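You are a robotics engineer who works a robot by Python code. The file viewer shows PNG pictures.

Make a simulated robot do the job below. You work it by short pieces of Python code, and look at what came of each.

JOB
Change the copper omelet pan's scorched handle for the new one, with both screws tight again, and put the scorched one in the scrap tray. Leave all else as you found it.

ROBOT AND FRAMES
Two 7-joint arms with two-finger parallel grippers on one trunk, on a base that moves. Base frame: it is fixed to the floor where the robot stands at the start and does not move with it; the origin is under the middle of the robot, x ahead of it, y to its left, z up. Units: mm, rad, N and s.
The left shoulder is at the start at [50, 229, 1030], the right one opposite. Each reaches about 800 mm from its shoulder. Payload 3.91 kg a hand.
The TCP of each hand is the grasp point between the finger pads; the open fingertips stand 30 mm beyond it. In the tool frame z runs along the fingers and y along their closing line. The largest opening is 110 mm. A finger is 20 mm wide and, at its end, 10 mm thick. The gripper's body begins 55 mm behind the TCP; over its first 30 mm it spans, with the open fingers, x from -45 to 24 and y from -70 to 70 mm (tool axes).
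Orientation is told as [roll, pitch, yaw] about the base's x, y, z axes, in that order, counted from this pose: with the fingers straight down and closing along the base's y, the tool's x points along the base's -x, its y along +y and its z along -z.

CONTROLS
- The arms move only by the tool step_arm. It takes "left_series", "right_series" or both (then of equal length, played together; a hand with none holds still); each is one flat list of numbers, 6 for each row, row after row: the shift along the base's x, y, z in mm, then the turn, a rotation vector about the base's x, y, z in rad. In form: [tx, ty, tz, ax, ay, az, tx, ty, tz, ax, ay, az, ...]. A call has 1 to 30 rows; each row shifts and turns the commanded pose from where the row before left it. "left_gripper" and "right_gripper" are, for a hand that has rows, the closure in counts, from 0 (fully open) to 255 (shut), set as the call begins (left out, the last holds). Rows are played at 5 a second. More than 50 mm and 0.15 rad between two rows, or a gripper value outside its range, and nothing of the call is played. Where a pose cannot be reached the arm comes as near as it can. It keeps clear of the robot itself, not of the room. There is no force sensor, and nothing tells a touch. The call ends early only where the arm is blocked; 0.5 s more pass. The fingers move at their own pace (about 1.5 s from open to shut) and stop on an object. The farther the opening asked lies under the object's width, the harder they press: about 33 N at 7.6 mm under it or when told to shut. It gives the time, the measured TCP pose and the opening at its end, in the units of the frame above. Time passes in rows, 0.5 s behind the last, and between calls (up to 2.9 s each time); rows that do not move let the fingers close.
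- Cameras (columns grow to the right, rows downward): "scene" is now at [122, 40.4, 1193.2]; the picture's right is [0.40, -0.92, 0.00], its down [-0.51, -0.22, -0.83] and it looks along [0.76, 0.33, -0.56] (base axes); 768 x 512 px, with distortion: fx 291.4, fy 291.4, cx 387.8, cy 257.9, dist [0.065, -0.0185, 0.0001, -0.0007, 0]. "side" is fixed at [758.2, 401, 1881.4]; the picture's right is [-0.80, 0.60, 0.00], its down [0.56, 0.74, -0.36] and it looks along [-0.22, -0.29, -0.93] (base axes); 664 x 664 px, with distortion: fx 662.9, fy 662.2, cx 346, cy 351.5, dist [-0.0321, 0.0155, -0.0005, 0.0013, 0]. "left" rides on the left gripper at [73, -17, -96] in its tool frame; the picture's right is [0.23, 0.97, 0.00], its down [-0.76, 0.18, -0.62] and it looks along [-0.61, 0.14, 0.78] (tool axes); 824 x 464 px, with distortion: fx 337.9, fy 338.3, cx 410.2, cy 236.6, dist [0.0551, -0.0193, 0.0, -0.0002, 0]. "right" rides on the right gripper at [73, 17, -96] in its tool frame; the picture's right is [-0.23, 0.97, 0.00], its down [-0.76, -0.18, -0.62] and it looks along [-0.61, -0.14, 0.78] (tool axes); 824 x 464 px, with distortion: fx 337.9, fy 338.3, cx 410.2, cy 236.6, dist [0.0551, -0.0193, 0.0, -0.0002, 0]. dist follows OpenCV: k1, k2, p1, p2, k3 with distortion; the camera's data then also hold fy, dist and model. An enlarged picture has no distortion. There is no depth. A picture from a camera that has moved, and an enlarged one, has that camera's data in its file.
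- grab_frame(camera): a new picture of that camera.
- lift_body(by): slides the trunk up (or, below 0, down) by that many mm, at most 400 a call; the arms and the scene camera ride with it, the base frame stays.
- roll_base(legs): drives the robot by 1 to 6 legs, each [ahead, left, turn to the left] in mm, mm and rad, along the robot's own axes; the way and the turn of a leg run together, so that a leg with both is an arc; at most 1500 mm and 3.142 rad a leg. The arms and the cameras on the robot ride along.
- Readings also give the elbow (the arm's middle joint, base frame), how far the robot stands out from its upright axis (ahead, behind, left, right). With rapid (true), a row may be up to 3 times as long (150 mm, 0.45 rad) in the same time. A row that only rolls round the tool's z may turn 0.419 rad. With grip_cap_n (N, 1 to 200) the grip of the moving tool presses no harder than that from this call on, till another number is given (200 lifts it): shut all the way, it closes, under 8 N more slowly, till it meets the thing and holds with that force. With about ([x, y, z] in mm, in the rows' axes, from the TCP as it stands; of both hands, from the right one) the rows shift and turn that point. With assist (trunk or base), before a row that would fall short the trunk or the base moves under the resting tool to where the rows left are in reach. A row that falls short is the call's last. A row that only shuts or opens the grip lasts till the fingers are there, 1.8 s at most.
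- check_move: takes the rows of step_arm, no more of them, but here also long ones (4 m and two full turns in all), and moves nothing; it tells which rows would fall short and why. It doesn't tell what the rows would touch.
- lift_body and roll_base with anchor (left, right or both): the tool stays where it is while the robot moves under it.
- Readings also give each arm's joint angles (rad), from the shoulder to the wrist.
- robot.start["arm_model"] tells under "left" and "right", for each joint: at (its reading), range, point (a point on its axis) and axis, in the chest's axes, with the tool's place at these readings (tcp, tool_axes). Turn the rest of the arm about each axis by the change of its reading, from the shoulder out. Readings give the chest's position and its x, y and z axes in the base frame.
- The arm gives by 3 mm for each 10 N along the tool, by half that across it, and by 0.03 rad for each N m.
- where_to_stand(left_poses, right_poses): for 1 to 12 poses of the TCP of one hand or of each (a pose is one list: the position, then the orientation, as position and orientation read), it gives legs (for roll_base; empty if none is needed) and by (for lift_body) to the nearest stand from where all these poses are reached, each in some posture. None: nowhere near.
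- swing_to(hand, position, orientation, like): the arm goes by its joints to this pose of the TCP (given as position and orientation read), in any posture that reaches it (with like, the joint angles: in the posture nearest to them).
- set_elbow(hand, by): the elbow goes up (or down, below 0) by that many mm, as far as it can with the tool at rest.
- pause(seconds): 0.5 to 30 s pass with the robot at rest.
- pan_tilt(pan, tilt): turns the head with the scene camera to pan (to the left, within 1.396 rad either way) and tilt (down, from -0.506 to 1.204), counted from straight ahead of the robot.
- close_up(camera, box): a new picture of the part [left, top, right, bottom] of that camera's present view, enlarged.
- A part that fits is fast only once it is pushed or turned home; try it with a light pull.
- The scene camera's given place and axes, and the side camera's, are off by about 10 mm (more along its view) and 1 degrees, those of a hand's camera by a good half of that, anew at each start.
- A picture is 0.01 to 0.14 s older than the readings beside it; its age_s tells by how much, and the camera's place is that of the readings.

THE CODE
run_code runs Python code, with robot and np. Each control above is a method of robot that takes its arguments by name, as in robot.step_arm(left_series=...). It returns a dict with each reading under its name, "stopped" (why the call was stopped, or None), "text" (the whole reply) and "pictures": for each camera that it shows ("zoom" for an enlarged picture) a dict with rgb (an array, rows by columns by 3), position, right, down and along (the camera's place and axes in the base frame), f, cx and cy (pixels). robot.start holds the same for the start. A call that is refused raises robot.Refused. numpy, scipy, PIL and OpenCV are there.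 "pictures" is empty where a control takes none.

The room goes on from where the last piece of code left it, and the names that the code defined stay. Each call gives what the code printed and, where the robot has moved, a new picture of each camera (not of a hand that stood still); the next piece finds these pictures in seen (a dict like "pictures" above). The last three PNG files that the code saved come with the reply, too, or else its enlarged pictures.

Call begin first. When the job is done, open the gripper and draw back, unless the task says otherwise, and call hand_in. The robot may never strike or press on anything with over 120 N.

Request:
begin()

```text
The code runs in /workdir/runs/start0.
t: 0.0
left_position: [385.6, 158.4, 1098.7]
left_orientation: [0.0, 0.0, -0.002]
left_opening: 110.2
left_joint angles: [2.051, 0.66, -1.333, 1.717, -1.075, 2.011, -1.923]
left_elbow: [278.6, 405.8, 1154.2]
right_position: [315.5, -158.4, 1115.9]
right_orientation: [-0.001, 0.0, -0.001]
right_opening: 110.1
right_joint angles: [2.133, 0.716, -1.272, 1.895, -0.894, 2.011, -1.738]
right_elbow: [255.4, -418.6, 1165.3]
trunk travel left (down, up): [-250.0, 253.0]
robot x, y, heading: [-0.9, 2.2, 0.001]
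stands out: [430.0, 295.0, 471.0, 484.0]
chest position: [0.3, 0.0, 1029.5]
chest axes: [[1.0, 0.0, 0.0], [0.0, 1.0, 0.0], [0.0, 0.0, 1.0]]
head pan, tilt: [0.41, 0.593]
at 0 s; pictures: scene, right, left, side
```

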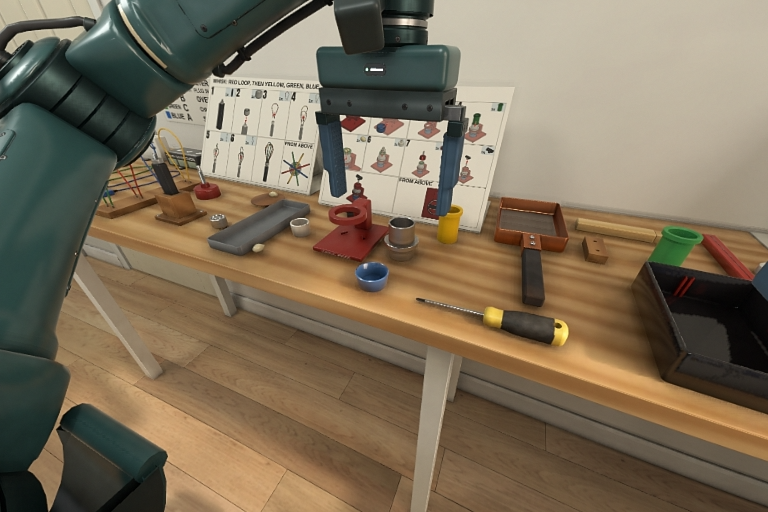

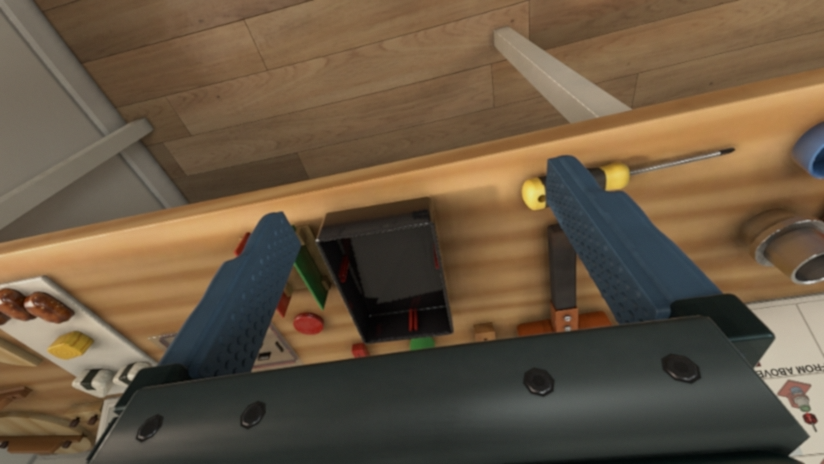

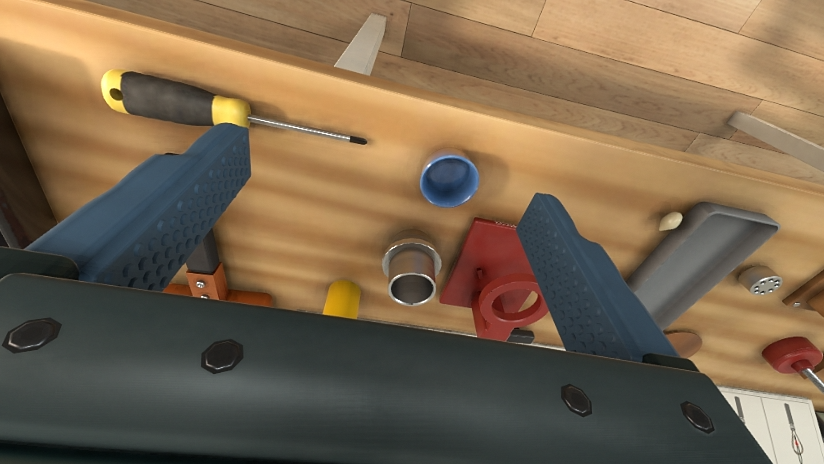

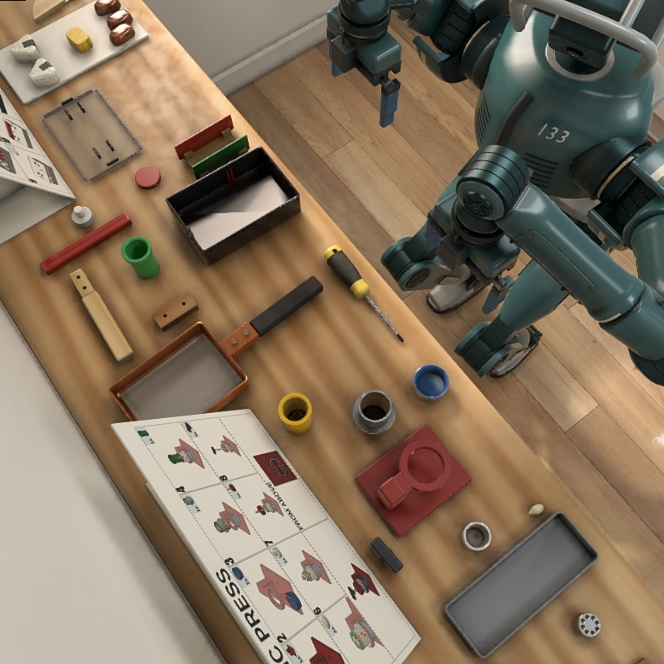

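```python
print(robot.start.keys())
print(robot.start['arm_model'])
for k,v in robot.start['pictures'].items():
    print(k,{a:b for a,b in v.items() if a!='rgb'})
r=robot.close_up(camera='side',box=[50,240,350,440])
r=robot.close_up(camera='side',box=[200,270,330,370])
r=robot.close_up(camera='scene',box=[470,180,690,330])
```

```text
dict_keys(['stopped', 'text', 't', 'left_position', 'left_orientation', 'left_opening', 'left_joint angles', 'left_elbow', 'right_position', 'right_orientation', 'right_opening', 'right_joint angles', 'right_elbow', 'trunk travel left (down, up)', 'robot x, y, heading', 'stands out', 'chest position', 'chest axes', 'head pan, tilt', 'pictures', 'arm_model'])
{'left': {'at': [2.05024, 0.66008, -1.33308, 1.71723, -1.07495, 2.00992, -1.92405], 'range': [[-1.15192, 2.96706], [-0.40143, 2.56563], [-2.56563, 2.56563], [0.03491, 2.51327], [-2.86234, 2.86234], [-2.00713, 2.00713], [-3.00197, 3.00197]], 'point': [[50.0, 164.6, 0.0], [50.0, 229.0, 0.0], [115.2, 286.0, 33.9], [275.7, 403.7, 122.6], [320.9, 332.1, 172.1], [384.8, 158.9, 258.9], [384.8, 158.9, 203.9]], 'axis': [[0.0, -1.0, 0.0], [-0.4612, 0.0, 0.8873], [-0.7009, -0.6132, -0.3644], [0.5764, -0.186, -0.7957], [-0.3134, 0.849, -0.4254], [0.9381, 0.3465, 0.0005], [-0.0006, 0.0001, 1.0]], 'slides': [False, False, False, False, False, False, False], 'tcp': [384.9, 158.9, 68.9], 'tool_axes': [[-1.0, -0.0005, -0.0006], [-0.0005, 1.0, -0.0001], [0.0006, -0.0001, -1.0]]}, 'right': {'at': [2.13332, 0.71576, -1.27165, 1.8949, -0.89326, 2.00992, -1.73782], 'range': [[-1.15192, 2.96706], [-0.40143, 2.56563], [-2.56563, 2.56563], [0.03491, 2.51327], [-2.86234, 2.86234], [-2.00713, 2.00713], [-3.00197, 3.00197]], 'point': [[50.0, -164.6, 0.0], [50.0, -229.0, 0.0], [109.4, -290.0, 37.4], [255.3, -418.0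, 136.4], [284.3, -340.2, 188.6], [315.0, -158.1, 275.3], [315.0, -158.1, 220.3]], 'axis': [[0.0, -1.0, 0.0], [0.5333, 0.0, -0.8459], [0.6383, -0.6563, 0.4024], [-0.6732, -0.2224, 0.7052], [0.1506, 0.8925, 0.4252], [-0.9861, 0.1663, 0.0], [0.0, 0.0, -1.0]], 'slides': [False, False, False, False, False, False, False], 'tcp': [315.0, -158.1, 85.3], 'tool_axes': [[-1.0, 0.0, 0.0], [0.0, 1.0, 0.0], [0.0, 0.0, -1.0]]}}
scene {'position': array([ 122. ,   40.4, 1193.2]), 'right': array([ 0.3991, -0.9169,  0.    ]), 'down': array([-0.5128, -0.2232, -0.829 ]), 'along': array([ 0.7601,  0.3309, -0.5593]), 'f': 291.4, 'cx': 387.8, 'cy': 257.9, 'fy': 291.4, 'dist': array([ 0.065 , -0.0185,  0.0001, -0.0007,  0.    ]), 'model': 'radial', 'age_s': 0.033}
right {'position': array([ 241.7, -140.5, 1209.4]), 'right': array([2.272e-01, 9.738e-01, 9.000e-04]), 'down': array([ 0.7618, -0.1783,  0.6228]), 'along': array([ 0.6067, -0.1408, -0.7824]), 'f': 337.9, 'cx': 410.2, 'cy': 236.6, 'fy': 338.3, 'dist': array([ 0.0551, -0.0193,  0.    , -0.0002,  0.    ]), 'model': 'radial', 'age_s': 0.048}
left {'position': array([ 312.5,  140.9, 1194.7]), 'right': array([-2.280e-01,  9.736e-01, -4.000e-04]), 'down': array([0.7608, 0.1783, 0.6241]), 'along': array([ 0.6077,  0.1419, -0.7813]), 'f': 337.9, 'cx': 410.2, 'cy': 236.6, 'fy': 338.3, 'dist': array([ 0.0551, -0.0193,  0.    , -0.0002,  0.    ]), 'model': 'radial', 'age_s': 0.043}
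side {'position': array([ 758.2,  401. , 1881.4]), 'right': array([-0.7989,  0.6014,  0.    ]), 'down': array([ 0.5608,  0.7449, -0.3614]), 'along': array([-0.2173, -0.2887, -0.9324]), 'f': 662.9, 'cx': 346.0, 'cy': 351.5, 'fy': 662.2, 'dist': array([-0.0321,  0.0155, -0.0005,  0.0013,  0.    ]), 'model': 'radial', 'age_s': 0.057}
at 0 s; pictures: 002_zoom.png, 003_zoom.png, 004_zoom.png
```

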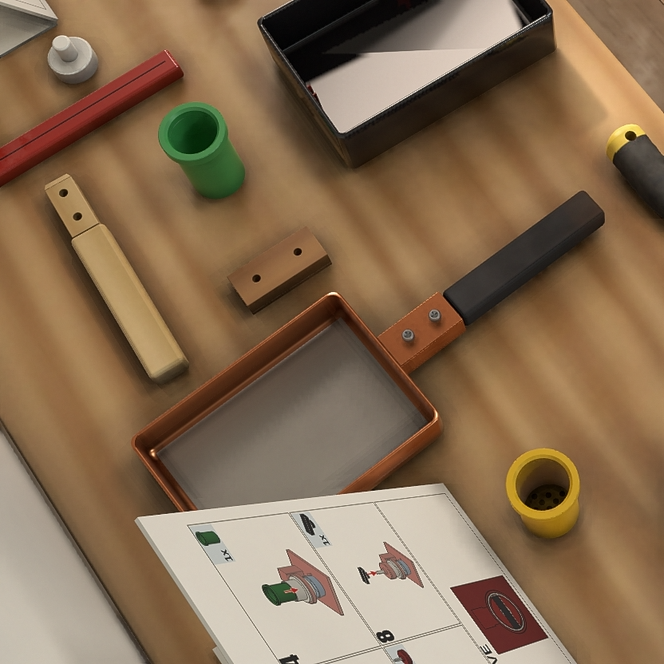

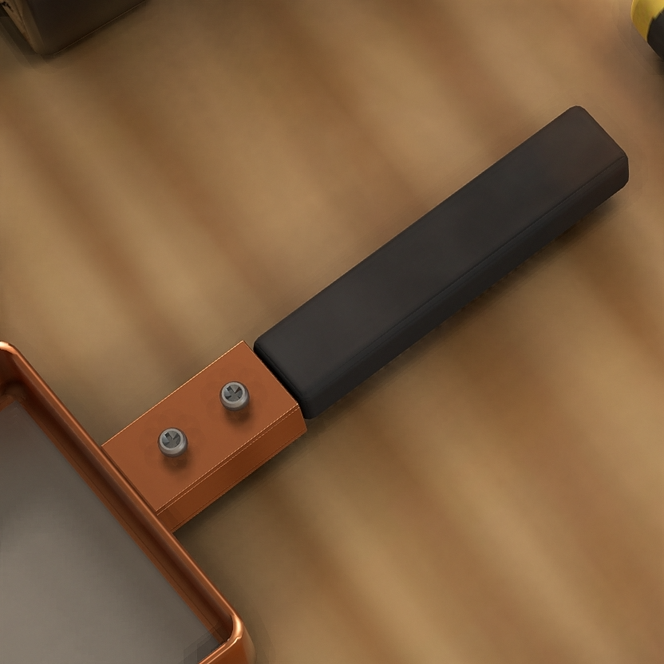

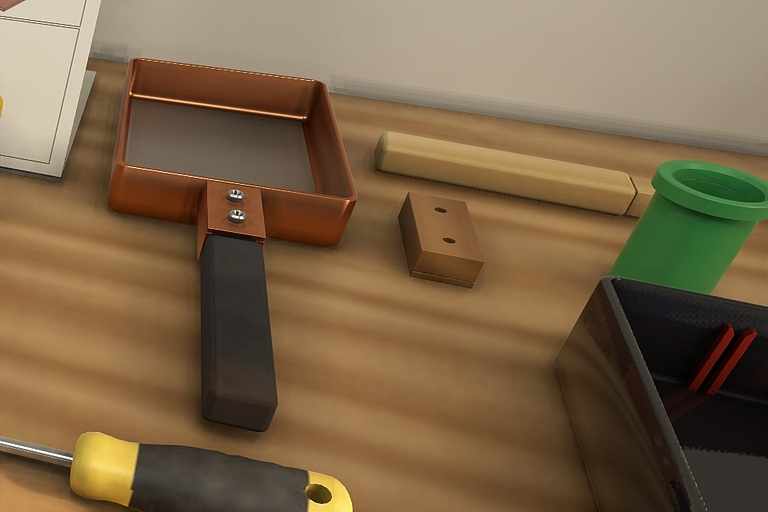

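```python
r=robot.close_up(camera='side',box=[420,470,640,664])
r=robot.close_up(camera='side',box=[0,60,320,300])
r=robot.close_up(camera='side',box=[300,230,430,360])
```

```text
at 0 s; pictures: 005_zoom.png, 006_zoom.png, 007_zoom.png
```

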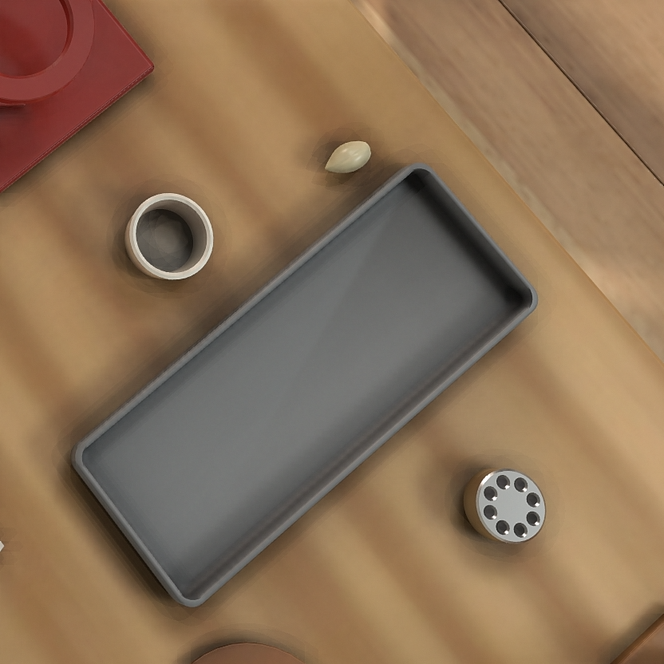

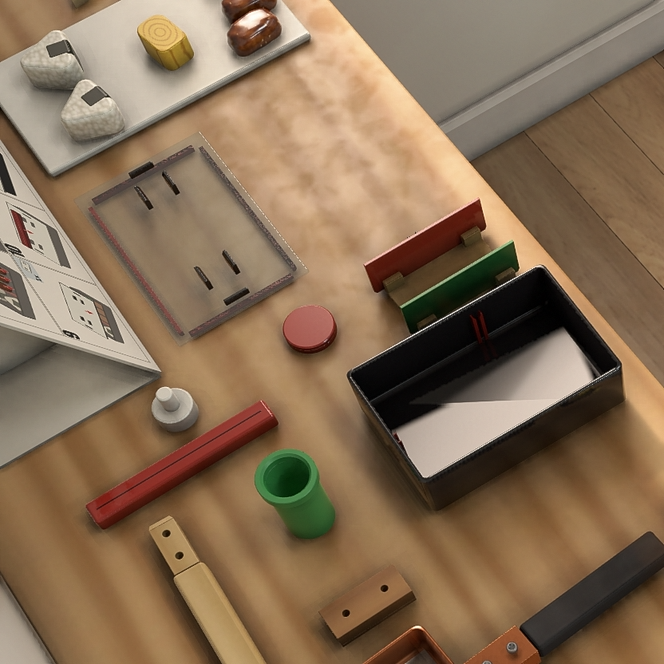

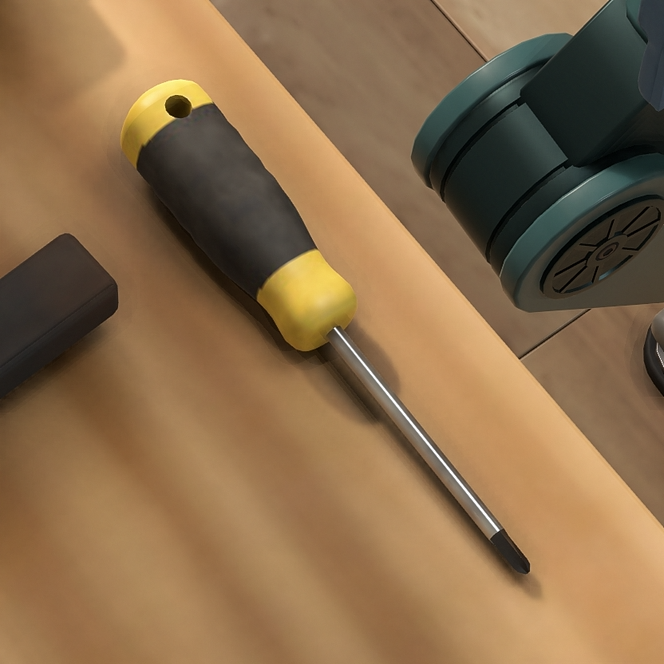

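```python
import cv2
from PIL import Image
from scipy.spatial.transform import Rotation as Rot
np.set_printoptions(precision=3,suppress=True,linewidth=160)
def K(p): return np.array([[p['f'],0,p['cx']],[0,p.get('fy',p['f']),p['cy']],[0,0,1.]])
def D(p): return np.array(p['dist'],float) if p.get('dist') is not None else np.zeros(5)
def RC(p): return np.array([p['right'],p['down'],p['along']],float).T
def ray(p,u,v):
    n=cv2.undistortPoints(np.array([[[u,v]]],float),K(p),D(p))[0,0]
    d=RC(p)@np.array([n[0],n[1],1]); return np.array(p['position'],float),d/np.linalg.norm(d)
def onz(p,u,v,z):
    o,d=ray(p,u,v); return o+d*(z-o[2])/d[2]
def tri(obs):
    A=np.zeros((3,3));b=np.zeros(3);rs=[]
    for p,u,v in obs:
        o,d=ray(p,u,v);M=np.eye(3)-np.outer(d,d);A+=M;b+=M@o;rs.append((M,o))
    x=np.linalg.solve(A,b)
    return x,np.array([np.linalg.norm(M@(x-o)) for M,o in rs])
def proj(p,X):
    X=np.atleast_2d(np.array(X,float)); c=(X-p['position'])@RC(p)
    uv,_=cv2.projectPoints(c,np.zeros(3),np.zeros(3),K(p),D(p)); return uv[:,0]
S0=robot.start['pictures']
print('tip',tri([(S0['side'],402,341),(S0['scene'],416,299),(S0['left'],367,142),(S0['right'],735,150)]))
print('tip',tri([(S0['left'],367,142),(S0['right'],735,150)]))
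print('screw near',tri([(S0['side'],246,333.5),(S0['scene'],532,243.5),(S0['left'],200,285),(S0['right'],567,319)]))
print('blue',tri([(S0['side'],431,381),(S0['scene'],372,271),(S0['left'],449,181)]))
print('hole',tri([(S0['side'],334,251),(S0['scene'],560,330),(S0['left'],116,94),(S0['right'],542,199)]))
print({a:b for a,b in r['pictures']['zoom'].items() if a!='rgb'})
print(r['text'])
```

```text
tip (array([447.567, 132.733, 893.701]), array([3.177, 3.015, 2.048, 5.885]))
tip (array([449.016, 130.261, 895.651]), array([3.198, 3.198]))
screw near (array([642.618, -19.444, 922.418]), array([4.555, 5.741, 6.408, 3.963]))
blue (array([458.212, 215.428, 911.792]), array([3.483, 0.995, 2.771]))
hole (array([442.676, -53.973, 919.424]), array([2.329, 5.763, 3.929, 5.835]))
{'position': array([ 758.2,  401. , 1881.4]), 'right': array([-0.799,  0.601,  0.   ]), 'down': array([ 0.561,  0.745, -0.361]), 'along': array([-0.217, -0.289, -0.932]), 'f': 3379.2, 'cx': 235.2, 'cy': 620.6, 'age_s': 0.057}
5.10 times; it has an f, cx and cy of its own
at 0 s; pictures: none, as the robot has not moved
```

```python
sd=S0['side'];sc=S0['scene']
def zs(u,v,box,n=664): # zoom px -> side px (approx)
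    return u,v
for nm,(u,v),z in [('edge1',(250,137),885),('edge2',(560,480),885),('back1',(0,292),885),('back2',(232,664),885),
  ('newh tip',(77,271),900),('newh end',(126,358),905),('blk1',(166,316),905),('blk2',(184,305),905),('green',(136,250),950),
  ('oldend',(319,282),915),('pan c1',(200,323),920),('pan c2',(248,379),920),('pan c3',(110,391),920),('tray1',(560,513),905),('tray2',(599,557),905),('tray3',(481,658),905),('tray4',(444,611),905),
  ('yellow',(295,410),940),('box1',(166,200),945),('box2',(206,252),945),('box3',(300,194),945),('box4',(262,147),945),('sd end',(330,246),900),('sd neck',(366,295),900),('sd tip',(402,341),890),('red1',(130,218),895),('red2',(43,270),895)]:
    print(nm,onz(sd,u,v,z))
print('board',tri([(sd,111,424),(sc,515,87)]),tri([(sd,249,409),(sc,480,232)]))
print('green',tri([(sd,136,250),(sc,682,233)]),'yellow',tri([(sd,295,410),(sc,451,209)]))
print('box',tri([(sd,206,252),(sc,645,262)]),tri([(sd,300,194),(sc,683,352)]))
print('leg',onz(S0['right'],505,35,0),onz(sc,420,512,0),onz(sc,152,375,0))
print(robot.where_to_stand(right_poses=[[645,-20,1075,0,0,0],[670,-20,1100,0,0,0],[690,-95,1100,0,0,0],[760,-150,900,0,0,1.57]],left_poses=[[560,-20,905,0,0,0]]))
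```

```text
edge1 [ 411.744 -355.146  885.   ]
edge2 [393.811 451.839 885.   ]
back1 [ 927.736 -344.555  885.   ]
back2 [928.158 366.116 885.   ]
newh tip [ 803.026 -290.097  900.   ]
newh end [ 815.204 -101.653  905.   ]
blk1 [ 726.369 -125.802  905.   ]
blk2 [ 692.58 -124.92  905.  ]
green [ 705.869 -230.859  950.   ]
oldend [494.993 -21.905 915.   ]
pan c1 [689.941 -74.638 920.   ]
pan c2 [681.376  49.135 920.   ]
pan c3 [861.309 -61.79  920.   ]
tray1 [434.245 485.793 905.   ]
tray2 [432.513 564.265 905.   ]
tray3 [652.324 562.273 905.   ]
tray4 [653.843 486.429 905.   ]
yellow [654.532 138.252 940.   ]
box1 [ 616.954 -286.838  945.   ]
box2 [ 616.839 -162.418  945.   ]
box3 [ 431.449 -161.127  945.   ]
box4 [ 427.948 -279.299  945.   ]
sd end [435.796 -72.43  900.   ]
sd neck [443.338  37.293 900.   ]
sd tip [444.015 133.848 890.   ]
red1 [ 678.875 -329.915  895.   ]
red2 [ 848.667 -330.404  895.   ]
board (array([ 856.518,   81.107, 1141.679]), array([0.464, 0.464])) (array([705.237,  79.479, 888.636]), array([0.086, 0.086]))
green (array([ 706.399, -226.339,  952.732]), array([2.228, 2.228])) yellow (array([656.223, 139.669, 951.374]), array([1.761, 1.761]))
box (array([ 615.775, -165.82 ,  936.3  ]), array([1.575, 1.575])) (array([ 430.975, -159.113,  940.355]), array([4.136, 4.136]))
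leg [478.015 103.737   0.   ] [475.061  83.262   0.   ] [ 463.148 1339.614    0.   ]
{'stopped': None, 'text': 'legs: [[225.0, -150.0, 0.0], [0.0, 0.0, 0.262]]\nby: 100.0', 'legs': [[225.0, -150.0, 0.0], [0.0, 0.0, 0.262]], 'by': 100.0, 'pictures': {}}
at 0 s; pictures: scene, side
```

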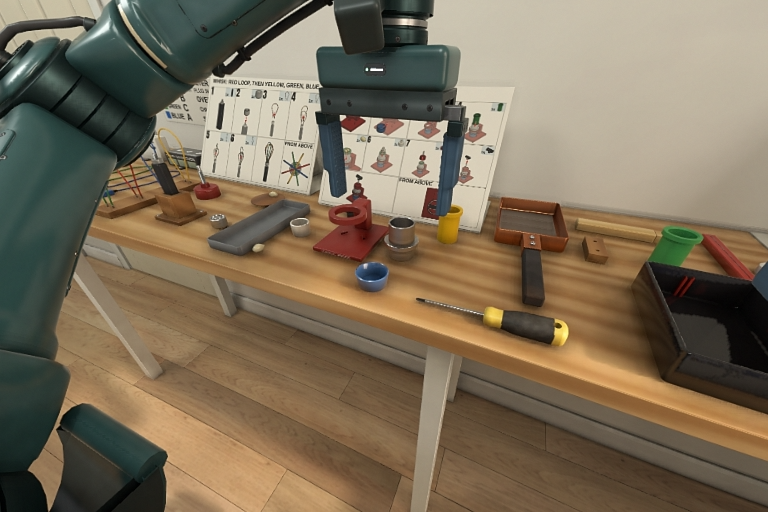

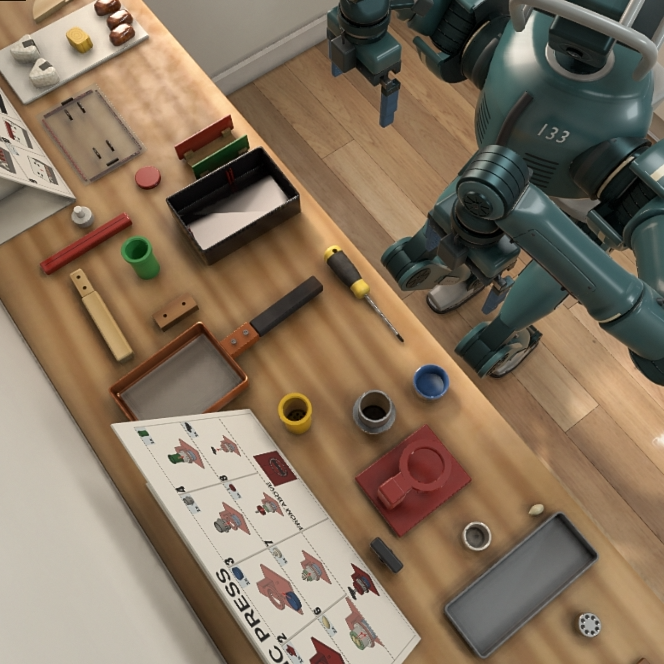

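```python
r=robot.pan_tilt(pan=0.0,tilt=1.2)
print(r['text'])
```

```text
t: 1.4
left_position: [385.6, 158.4, 1098.7]
left_orientation: [0.0, 0.0, -0.002]
left_opening: 110.2
left_joint angles: [2.051, 0.66, -1.333, 1.717, -1.075, 2.011, -1.923]
left_elbow: [278.6, 405.8, 1154.2]
right_position: [315.5, -158.4, 1115.9]
right_orientation: [-0.001, 0.0, -0.001]
right_opening: 110.1
right_joint angles: [2.133, 0.716, -1.272, 1.895, -0.894, 2.011, -1.738]
right_elbow: [255.4, -418.6, 1165.3]
trunk travel left (down, up): [-250.0, 253.0]
robot x, y, heading: [-0.9, 2.2, 0.001]
stands out: [430.0, 295.0, 471.0, 484.0]
chest position: [0.3, 0.0, 1029.5]
chest axes: [[1.0, 0.0, 0.0], [0.0, 1.0, 0.0], [0.0, 0.0, 1.0]]
head pan, tilt: [0.002, 1.199]
at 1 s; pictures: scene, side
```

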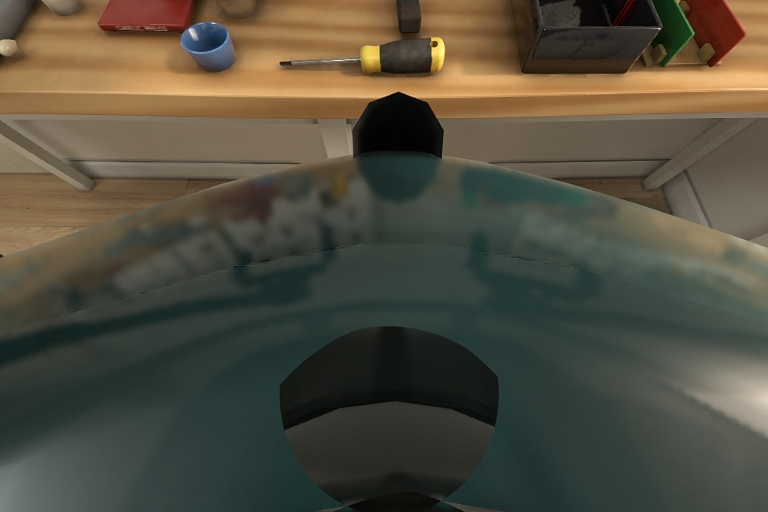

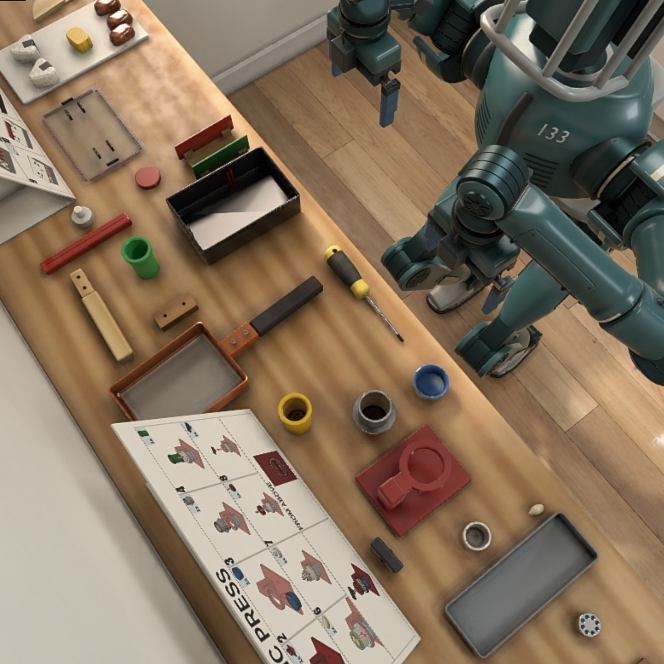

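```python
r=robot.pan_tilt(pan=0.0,tilt=0.7)
r=robot.lift_body(by=200)
print(r['text'])
AM=robot.start['arm_model']
def fk(h,q):
    m=AM[h];R=np.eye(3);t=np.zeros(3);pts=[]
    for i in range(7):
        a=np.array(m['axis'][i]);a/=np.linalg.norm(a);p=np.array(m['point'][i])
        pts.append(R@p+t)
        Ri=Rot.from_rotvec(a*(q[i]-m['at'][i])).as_matrix()
        t=t+R@(p-Ri@p);R=R@Ri
    return R@np.array(m['tcp'])+t,R@np.array(m['tool_axes']).T,pts
for h in ('left','right'): print(fk(h,r[h+'_joint angles'])[:2])
```

```text
t: 5.8
left_position: [385.6, 158.6, 1297.9]
left_orientation: [0.0, 0.0, -0.002]
left_opening: 110.2
left_joint angles: [2.054, 0.658, -1.333, 1.71, -1.072, 2.012, -1.925]
left_elbow: [274.8, 400.3, 1349.6]
right_position: [315.3, -157.7, 1316.8]
right_orientation: [-0.001, 0.0, -0.001]
right_opening: 110.1
right_joint angles: [2.138, 0.714, -1.272, 1.888, -0.89, 2.014, -1.738]
right_elbow: [256.6, -416.6, 1363.7]
trunk travel left (down, up): [-450.0, 53.0]
robot x, y, heading: [-0.9, 2.2, 0.001]
stands out: [430.0, 295.0, 470.0, 483.0]
chest position: [0.4, -1.2, 1227.2]
chest axes: [[1.0, 0.0, -0.0001], [0.0, 1.0, 0.0], [0.0001, 0.0, 1.0]]
head pan, tilt: [0.002, 0.7]
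(array([385.223, 158.81 ,  70.987]), array([[-1.   , -0.002, -0.   ],
       [-0.002,  1.   , -0.002],
       [ 0.   , -0.002, -1.   ]]))
(array([ 315.021, -158.369,   87.514]), array([[-1.   ,  0.002, -0.001],
       [ 0.002,  1.   , -0.   ],
       [ 0.001, -0.   , -1.   ]]))
at 6 s; pictures: scene, right, left, side
```

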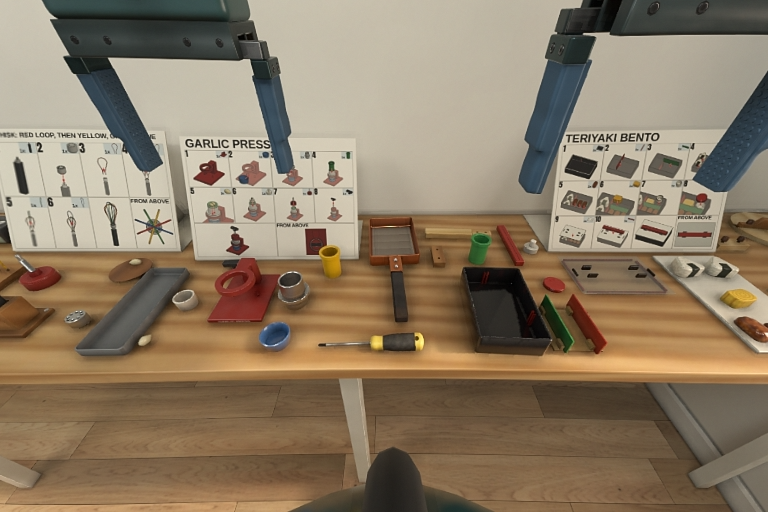

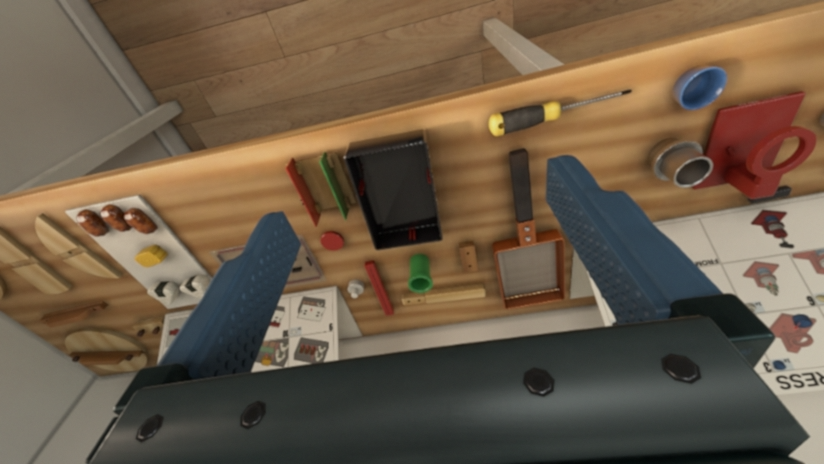

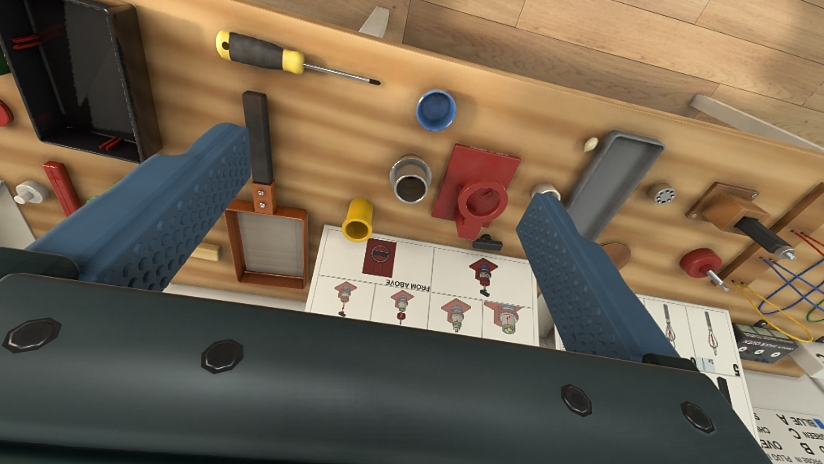

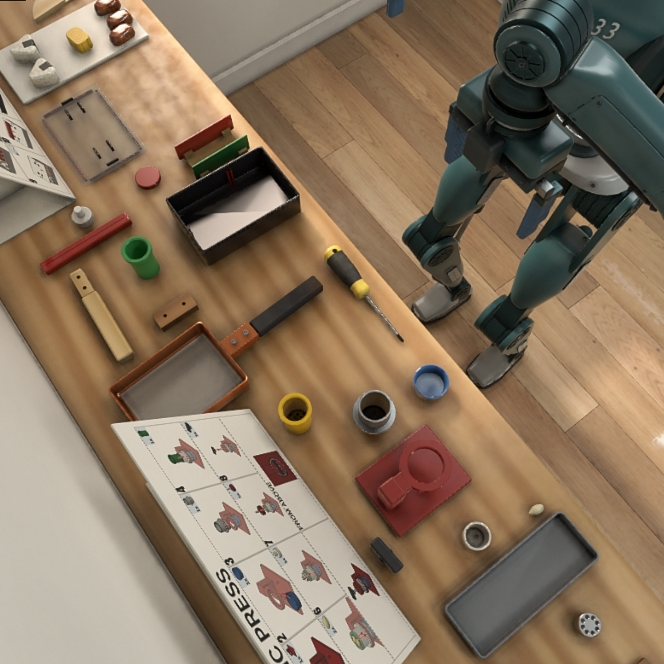

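```python
def ony(p,u,v,y):
    o,d=ray(p,u,v); return o+d*(y-o[1])/d[1]
print('feet',onz(sd,416,315,20),onz(sd,470,382,20))
for y in (100,120,140):
    print('knee',y,ony(sd,404,238,-y),ony(sd,477,322,y))
for y in (100,120,140):
    print('knee low',y,ony(sd,383,262,-y),ony(sd,457,350,y))
print('leg',onz(seen['scene'],362,484,0))
print(robot.where_to_stand(right_poses=[[645,-20,1075,0,0,0],[726,-125,1100,0,0,0],[808,-170,900,0,0,1.57]])['text'])
print(robot.where_to_stand(right_poses=[[645,-20,1075,0,0,0],[726,-125,1100,0,0,0]],left_poses=[[600,-20,910,0,0,0],[440,20,900,0,0,1.57]])['text'])
```

```text
feet [  79.784 -142.144   20.   ] [ 89.492 122.882  20.   ]
knee 100 [ 230.252 -100.     682.818] [164.718 100.    522.698]
knee 120 [ 209.176 -120.     634.971] [204.152 120.    612.977]
knee 140 [ 188.1   -140.     587.123] [243.586 140.    703.256]
knee low 100 [ 282.739 -100.     637.453] [198.953 100.    402.864]
knee low 120 [ 263.759 -120.     587.794] [236.112 120.    501.106]
knee low 140 [ 244.778 -140.     538.136] [273.271 140.    599.347]
leg [444.078  97.407   0.   ]
legs: [[150.0, -75.0, 0.0], [0.0, 0.0, 0.524]]
by: -100.0
legs: [[225.0, -150.0, 0.0], [0.0, 0.0, 0.262]]
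by: 0.0
at 6 s; pictures: scene, side
```

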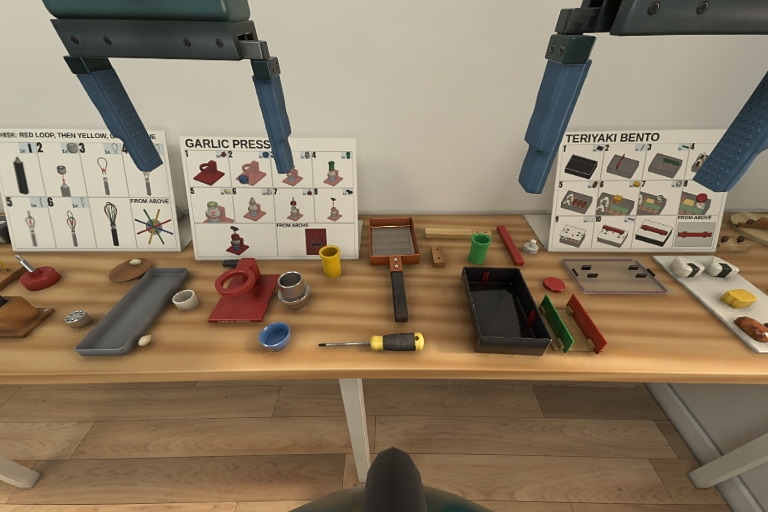

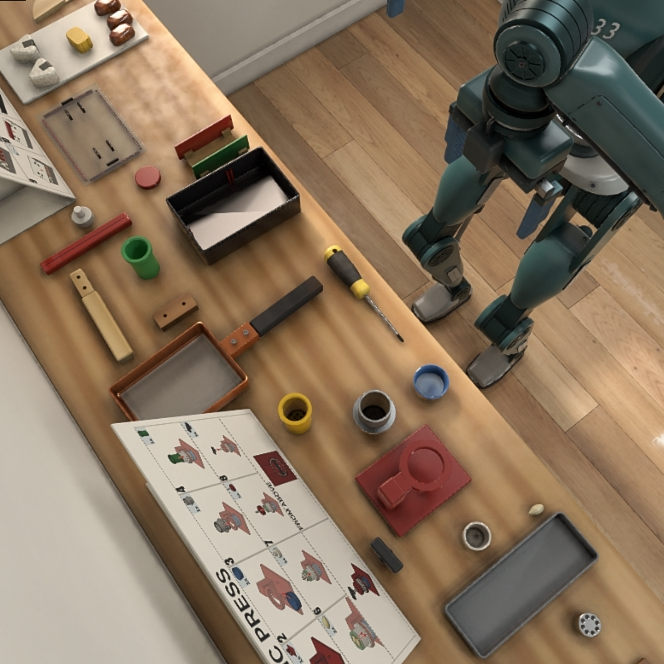

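```python
import pickle
R0=np.diag([-1.,1,-1])
def RR(roll=0,pitch=0,yaw=0): return Rot.from_euler('xyz',[roll,pitch,yaw]).as_matrix()@R0
def rpy(R): return Rot.from_matrix(R@R0).as_euler('xyz')
def rv(v): return Rot.from_rotvec(v).as_matrix()
def lg(R): return Rot.from_matrix(R).as_rotvec()
ST={'r':r}
def meas(h,r=None):
    r=r or ST['r']; return np.array(r[h+'_position'],float),RR(*r[h+'_orientation'])
CMD={h:meas(h) for h in ('left','right')}
def resync(*hs):
    for h in hs or ('left','right'): CMD[h]=meas(h)
def rows_for(p0,Ra,wps,vs=40,ws=0.13,n=None):
    rows=[]
    for p1,Rb in wps:
        p1=p0 if p1 is None else np.array(p1,float); Rb=Ra if Rb is None else Rb
        d=p1-p0;w=lg(Rb@Ra.T)
        k=n or max(1,int(np.ceil(max(np.linalg.norm(d)/vs,np.linalg.norm(w)/ws))))
        rows+= [np.r_[d/k,w/k]]*k; p0,Ra=p1,Rb
    return rows,(p0,Ra)
def show(hs=('left','right')):
    r=ST['r']
    for h in hs:
        p,R=meas(h)
        print(h,'t',r['t'],'pos',p,'rpy',np.array(r[h+'_orientation']),'open',r[h+'_opening'],'err',p-CMD[h][0],lg(R@CMD[h][1].T),'q',np.array(r[h+'_joint angles']),'elb',r[h+'_elbow'])
def play(h,rows,grip=None,quiet=False,**kw):
    for i in range(0,len(rows),30):
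        ch=rows[i:i+30]
        a={h+'_series':[float(x) for x in np.ravel(ch)]}
        if grip is not None: a[h+'_gripper']=int(grip)
        r=robot.step_arm(**a,**kw); ST['r']=r
        p,R=CMD[h]
        for w in ch: p=p+w[:3];R=rv(w[3:])@R
        CMD[h]=(p,R)
        if r['stopped']:
            print('STOPPED',r['stopped']);print(r['text']);resync(h);raise RuntimeError('stopped')
    if not quiet: show((h,))
    return r
def go(h,p=None,R=None,grip=None,vs=40,ws=0.13,hold=0,quiet=False,**kw):
    rows,_=rows_for(*CMD[h],[(p,R)],vs,ws); rows+=[np.zeros(6)]*hold
    return play(h,rows,grip,quiet,**kw)
def rel(h,d,**kw): return go(h,CMD[h][0]+np.array(d,float),**kw)
def chk(h,wps):
    rows=[];p0,Ra=CMD[h]
    for p1,Rb in wps:
        rr,(p0,Ra)=rows_for(p0,Ra,[(p1,Rb)],vs=1e9,ws=1.5); rows+=rr
    print(robot.check_move(**{h+'_series':[float(x) for x in np.ravel(rows)]})['text'])
VIEWS=[]
def keep(h):
    g=robot.grab_frame(camera=h); p=dict(g['pictures'][h]); p['tcp']=meas(h);p['hand']=h; VIEWS.append(p); return p
g=robot.grab_frame(camera='left');print(g.keys())
keep('left');keep('right')
chk('left',[([420,120,1120],RR(0,-0.3,0)),([450,150,1120],RR(0,-0.3,-0.8)),([450,150,1120],RR(0,-0.3,-1.6))])
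chk('right',[([420,-120,1120],RR(0,-0.3,0)),([450,-150,1120],RR(0,-0.3,0.8)),([450,-150,1120],RR(0,-0.3,1.6))])
```

```text
dict_keys(['stopped', 'text', 'taken', 'pictures'])
left hand would fall short: row 3 (row 3: joint 7 at its end (1 is at the shoulder); short by 0.0 mm and 0.628 rad; another posture of the arm reaches the last pose; with assist the robot looks for a place from which the rows are in reach)
right hand would fall short: row 3 (row 3: joint 7 at its end (1 is at the shoulder); short by 0.0 mm and 0.646 rad; another posture of the arm reaches the last pose; with assist the robot looks for a place from which the rows are in reach)
at 6 s; pictures: scene, side
```

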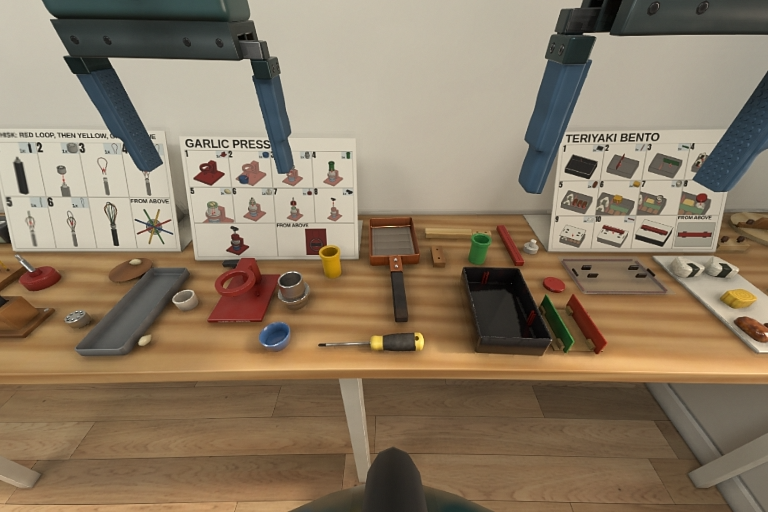

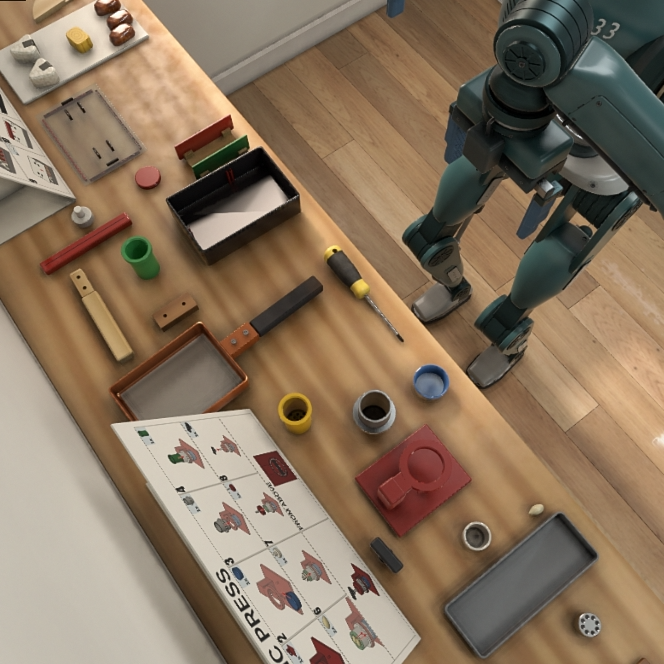

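```python
def TR(yaw=0,fw=0,side=0): # yaw about own axis, then lean fingers forward (+x) by fw and to the left (+y) by side
    return rv([side,0,0])@rv([0,-fw,0])@RR(0,0,yaw)
W=[([450,120,1100],TR(0,0.2)),([520,60,1080],TR(-0.5,0.2)),([520,100,1100],TR(0.8,0.3)),([540,60,1100],TR(1.6,0.5,-0.3)),([540,80,1100],TR(2.4,0.7,-0.3)),([520,30,1080],TR(3.14,0.9)),([520,0,1060],TR(3.9,0.9))]
chk('left',W)
for p,R in W:
    go('left',p,R,hold=2); keep('left')
def mont(ps,name='m.png',cols=2,scale=1.0):
    ims=[cv2.resize(np.asarray(p['rgb'] if isinstance(p,dict) else p),None,fx=scale,fy=scale,interpolation=cv2.INTER_AREA) for p in ps]
    H=max(i.shape[0] for i in ims);Wd=max(i.shape[1] for i in ims)
    n=(len(ims)+cols-1)//cols;M=np.zeros((H*n,Wd*cols,3),np.uint8)
    for k,i in enumerate(ims): M[(k//cols)*H:(k//cols)*H+i.shape[0],(k%cols)*Wd:(k%cols)*Wd+i.shape[1]]=i
    Image.fromarray(M).save(name)
mont(VIEWS[2:8],scale=0.8)
```

```text
every row is in reach
left t 7.5 pos [ 446.2  120.5 1100.8] rpy [ 0.004 -0.196  0.002] open 110.2 err [-3.8  0.5  0.8] [0.004 0.004 0.003] q [ 1.822  0.646 -1.681  1.929 -1.557  1.487 -1.861] elb [301.3, 400.5, 1293.0]
left t 8.8 pos [ 519.3   60.3 1080.4] rpy [ 0.094 -0.172 -0.508] open 110.2 err [-0.7  0.3  0.4] [-0.001  0.004  0.   ] q [ 1.744  0.379 -1.688  1.541 -1.588  1.445 -2.478] elb [342.1, 324.6, 1277.6]
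left t 11.5 pos [ 520.2  100.4 1099.6] rpy [-0.225 -0.208  0.828] open 110.2 err [ 0.2  0.4 -0.4] [-0.004 -0.005  0.004] q [ 1.758  0.525 -1.651  1.689 -1.689  1.443 -1.159] elb [325.0, 366.1, 1282.0]
left t 13.7 pos [ 538.4   60.7 1101.4] rpy [-0.493  0.317  1.601] open 110.2 err [-1.6  0.7  1.4] [-0.003 -0.001  0.004] q [ 1.641  0.578 -1.56   1.778 -1.899  1.175 -0.187] elb [318.3, 381.6, 1247.6]
left t 15.5 pos [ 539.1   80.5 1101.2] rpy [-0.263  0.71   2.417] open 110.2 err [-0.9  0.5  1.2] [0.001 0.002 0.005] q [ 1.518  0.654 -1.48   1.923 -2.213  1.208  0.735] elb [307.1, 404.0, 1219.6]
left t 17.1 pos [ 519.6   29.8 1079.9] rpy [ 0.006  0.899 -3.13 ] open 110.2 err [-0.4 -0.2 -0.1] [-0.005  0.001  0.008] q [ 1.382  0.387 -1.482  1.937 -2.628  1.595  1.494] elb [340.8, 327.7, 1177.4]
left t 18.9 pos [ 519.9    0.2 1060.8] rpy [ 0.709  0.604 -2.152] open 110.2 err [-0.1  0.2  0.8] [0.002 0.004 0.002] q [ 1.34   0.29  -1.496  1.854 -2.677  1.599  2.262] elb [344.3, 300.2, 1161.2]
at 19 s; pictures: scene, left, side, m.png
```

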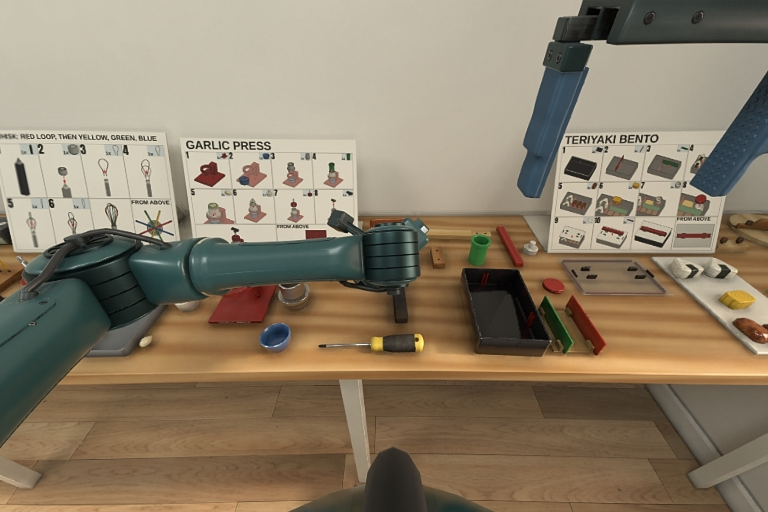

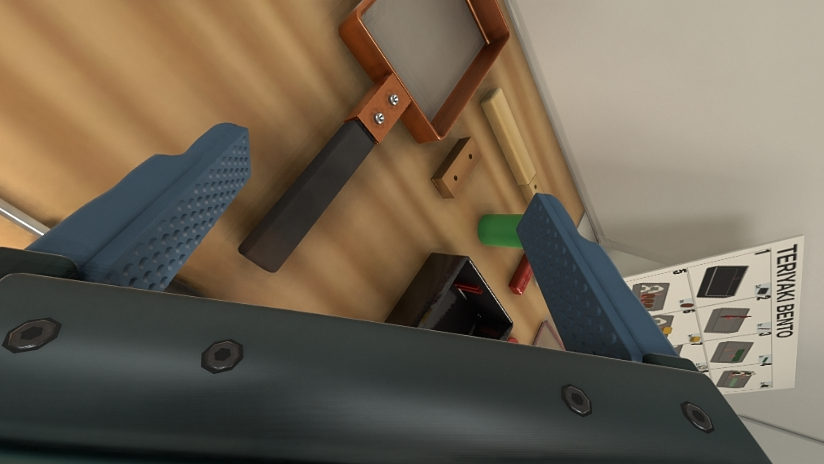

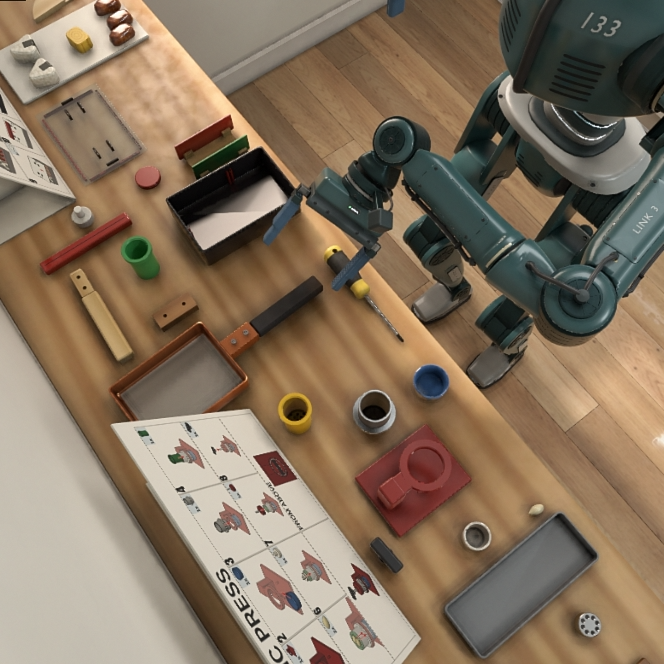

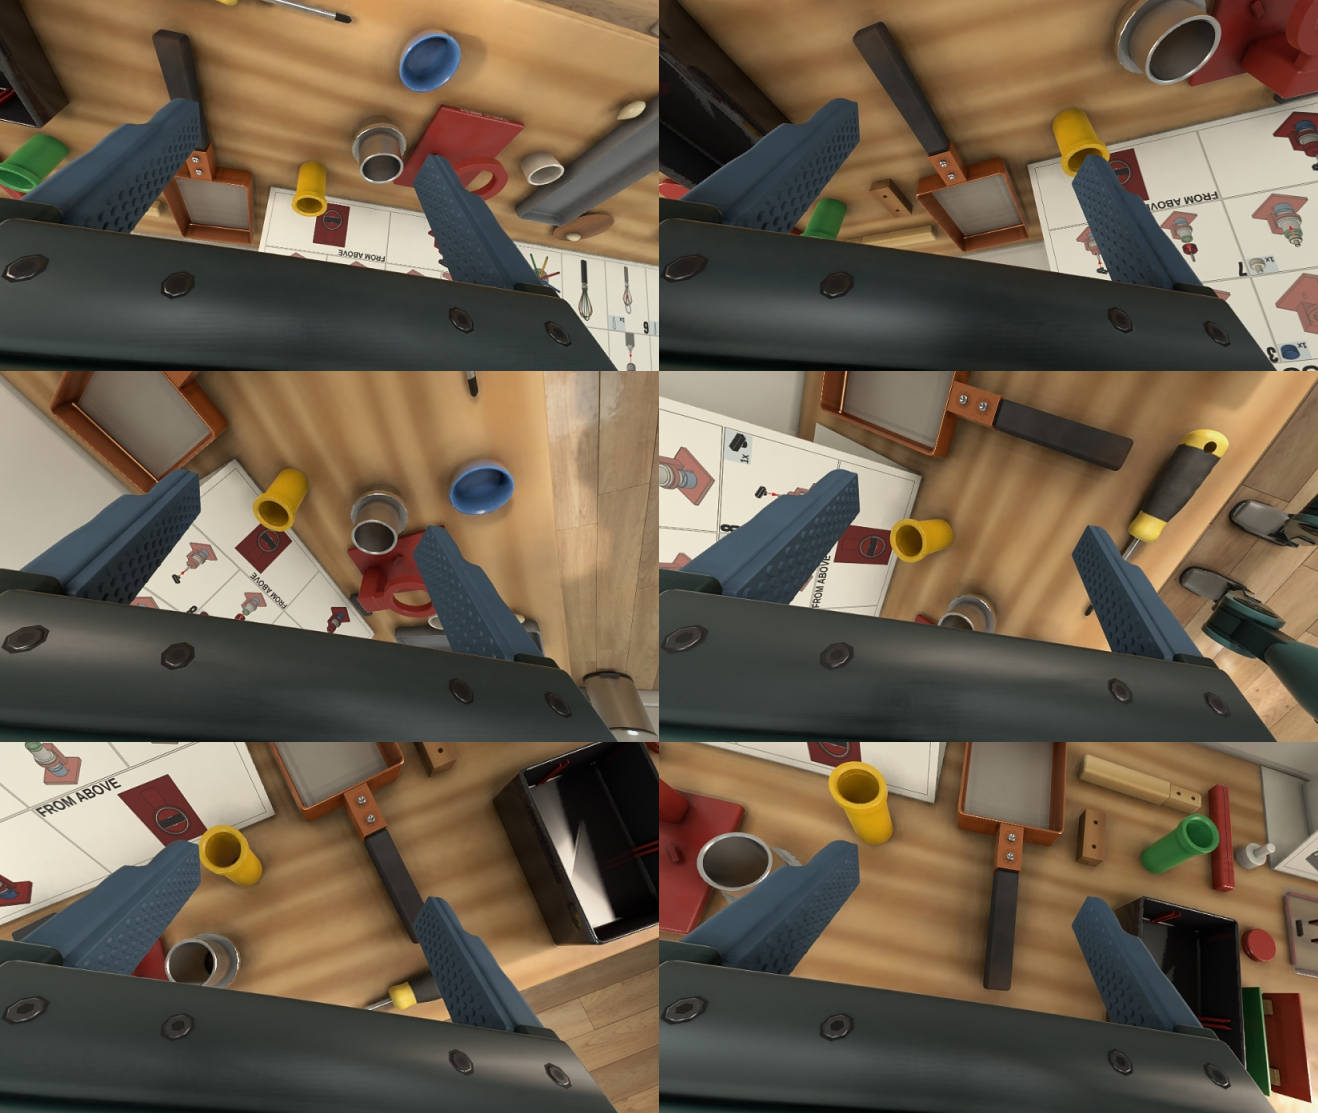

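```python
def keep(h):
    g=robot.grab_frame(camera=h); p=dict(g['pictures'][h]); p['hand']=h; VIEWS.append(p); return p
go('left',[520,0,1100],TR(3.14,0.7),hold=4); keep('left')
go('left',[430,250,1150],TR(1.57,0.2),hold=4); keep('left')
W=[([450,-120,1100],TR(0,0.2)),([520,-60,1080],TR(0.5,0.2)),([540,-80,1100],TR(-0.6,0.3,0.1)),([560,-100,1100],TR(-1.6,0.5,0.3)),([560,-100,1100],TR(-2.4,0.8,0.3)),([520,-30,1080],TR(-3.14,0.9)),([520,-20,1060],TR(-3.9,0.9)),([500,-50,1100],TR(-3.14,0.7))]
chk('right',W)
n0=len(VIEWS)
for p,R in W:
    go('right',p,R,hold=5); keep('right')
mont(VIEWS[n0:],scale=0.8)
```

```text
left t 21.2 pos [ 519.2   -0.4 1101.4] rpy [-0.002  0.697  3.141] open 110.2 err [-0.8 -0.4  1.4] [0.001 0.003 0.002] q [ 1.573  0.284 -1.522  1.773 -2.253  1.559  1.477] elb [353.0, 298.8, 1231.8]
left t 24.7 pos [ 430.3  251.  1150. ] rpy [-0.203  0.002  1.572] open 110.2 err [0.3 1.  0. ] [-0.002 -0.003  0.002] q [ 1.744  1.049 -1.44   2.026 -1.536  1.67  -0.59 ] elb [218.3, 486.5, 1269.3]
every row is in reach
right t 27.2 pos [ 448.2 -120.8 1097.1] rpy [ 0.    -0.201  0.001] open 110.1 err [-1.8 -0.8 -2.9] [ 0.    -0.001  0.001] q [ 1.806  0.646 -1.679  1.927 -1.574  1.482 -1.862] elb [303.2, -398.0, 1286.3]
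right t 29.1 pos [ 517.6  -60.7 1077.1] rpy [-0.098 -0.171  0.511] open 110.1 err [-2.4 -0.7 -2.9] [-0.003  0.003  0.002] q [ 1.733  0.382 -1.688  1.552 -1.602  1.44  -2.471] elb [347.8, -326.4, 1275.4]
right t 32.0 pos [ 537.9  -80.8 1098.4] rpy [ 0.253 -0.189 -0.638] open 110.1 err [-2.1 -0.8 -1.6] [-0.003  0.     0.001] q [ 1.721  0.487 -1.623  1.593 -1.667  1.368 -1.403] elb [330.6, -353.4, 1271.9]
right t 34.9 pos [ 559.4  -99.2 1098.7] rpy [ 0.493  0.311 -1.598] open 110.1 err [-0.6  0.8 -1.3] [-0.003 -0.001 -0.001] q [ 1.634  0.656 -1.559  1.73  -1.85   1.141 -0.321] elb [308.0, -400.0, 1242.4]
right t 37.4 pos [ 558.1  -99.2 1097.6] rpy [ 0.354  0.781 -2.38 ] open 110.1 err [-1.9  0.8 -2.4] [-0.002  0.    -0.   ] q [ 1.473  0.698 -1.471  1.916 -2.342  1.154  0.731] elb [298.2, -416.0, 1207.7]
right t 39.5 pos [ 519.3  -29.4 1080.1] rpy [-0.002  0.898 -3.138] open 110.1 err [-0.7  0.6  0.1] [0.002 0.002 0.004] q [ 1.358  0.387 -1.454  1.939 -2.642  1.6    1.464] elb [338.9, -328.4, 1168.1]
right t 41.8 pos [ 518.6  -20.4 1057.5] rpy [-0.709  0.606  2.152] open 110.1 err [-1.4 -0.4 -2.5] [-0.003  0.003 -0.002] q [ 1.304  0.353 -1.461  1.904 -2.7    1.599  2.225] elb [337.7, -315.9, 1152.4]
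right t 44.3 pos [ 499.3  -49.1 1099. ] rpy [ 0.002  0.699 -3.137] open 110.1 err [-0.7  0.9 -1. ] [-0.001  0.001  0.002] q [ 1.543  0.457 -1.496  1.963 -2.267  1.581  1.475] elb [338.6, -348.4, 1224.7]
at 44 s; pictures: scene, right, left, side, m.png
```

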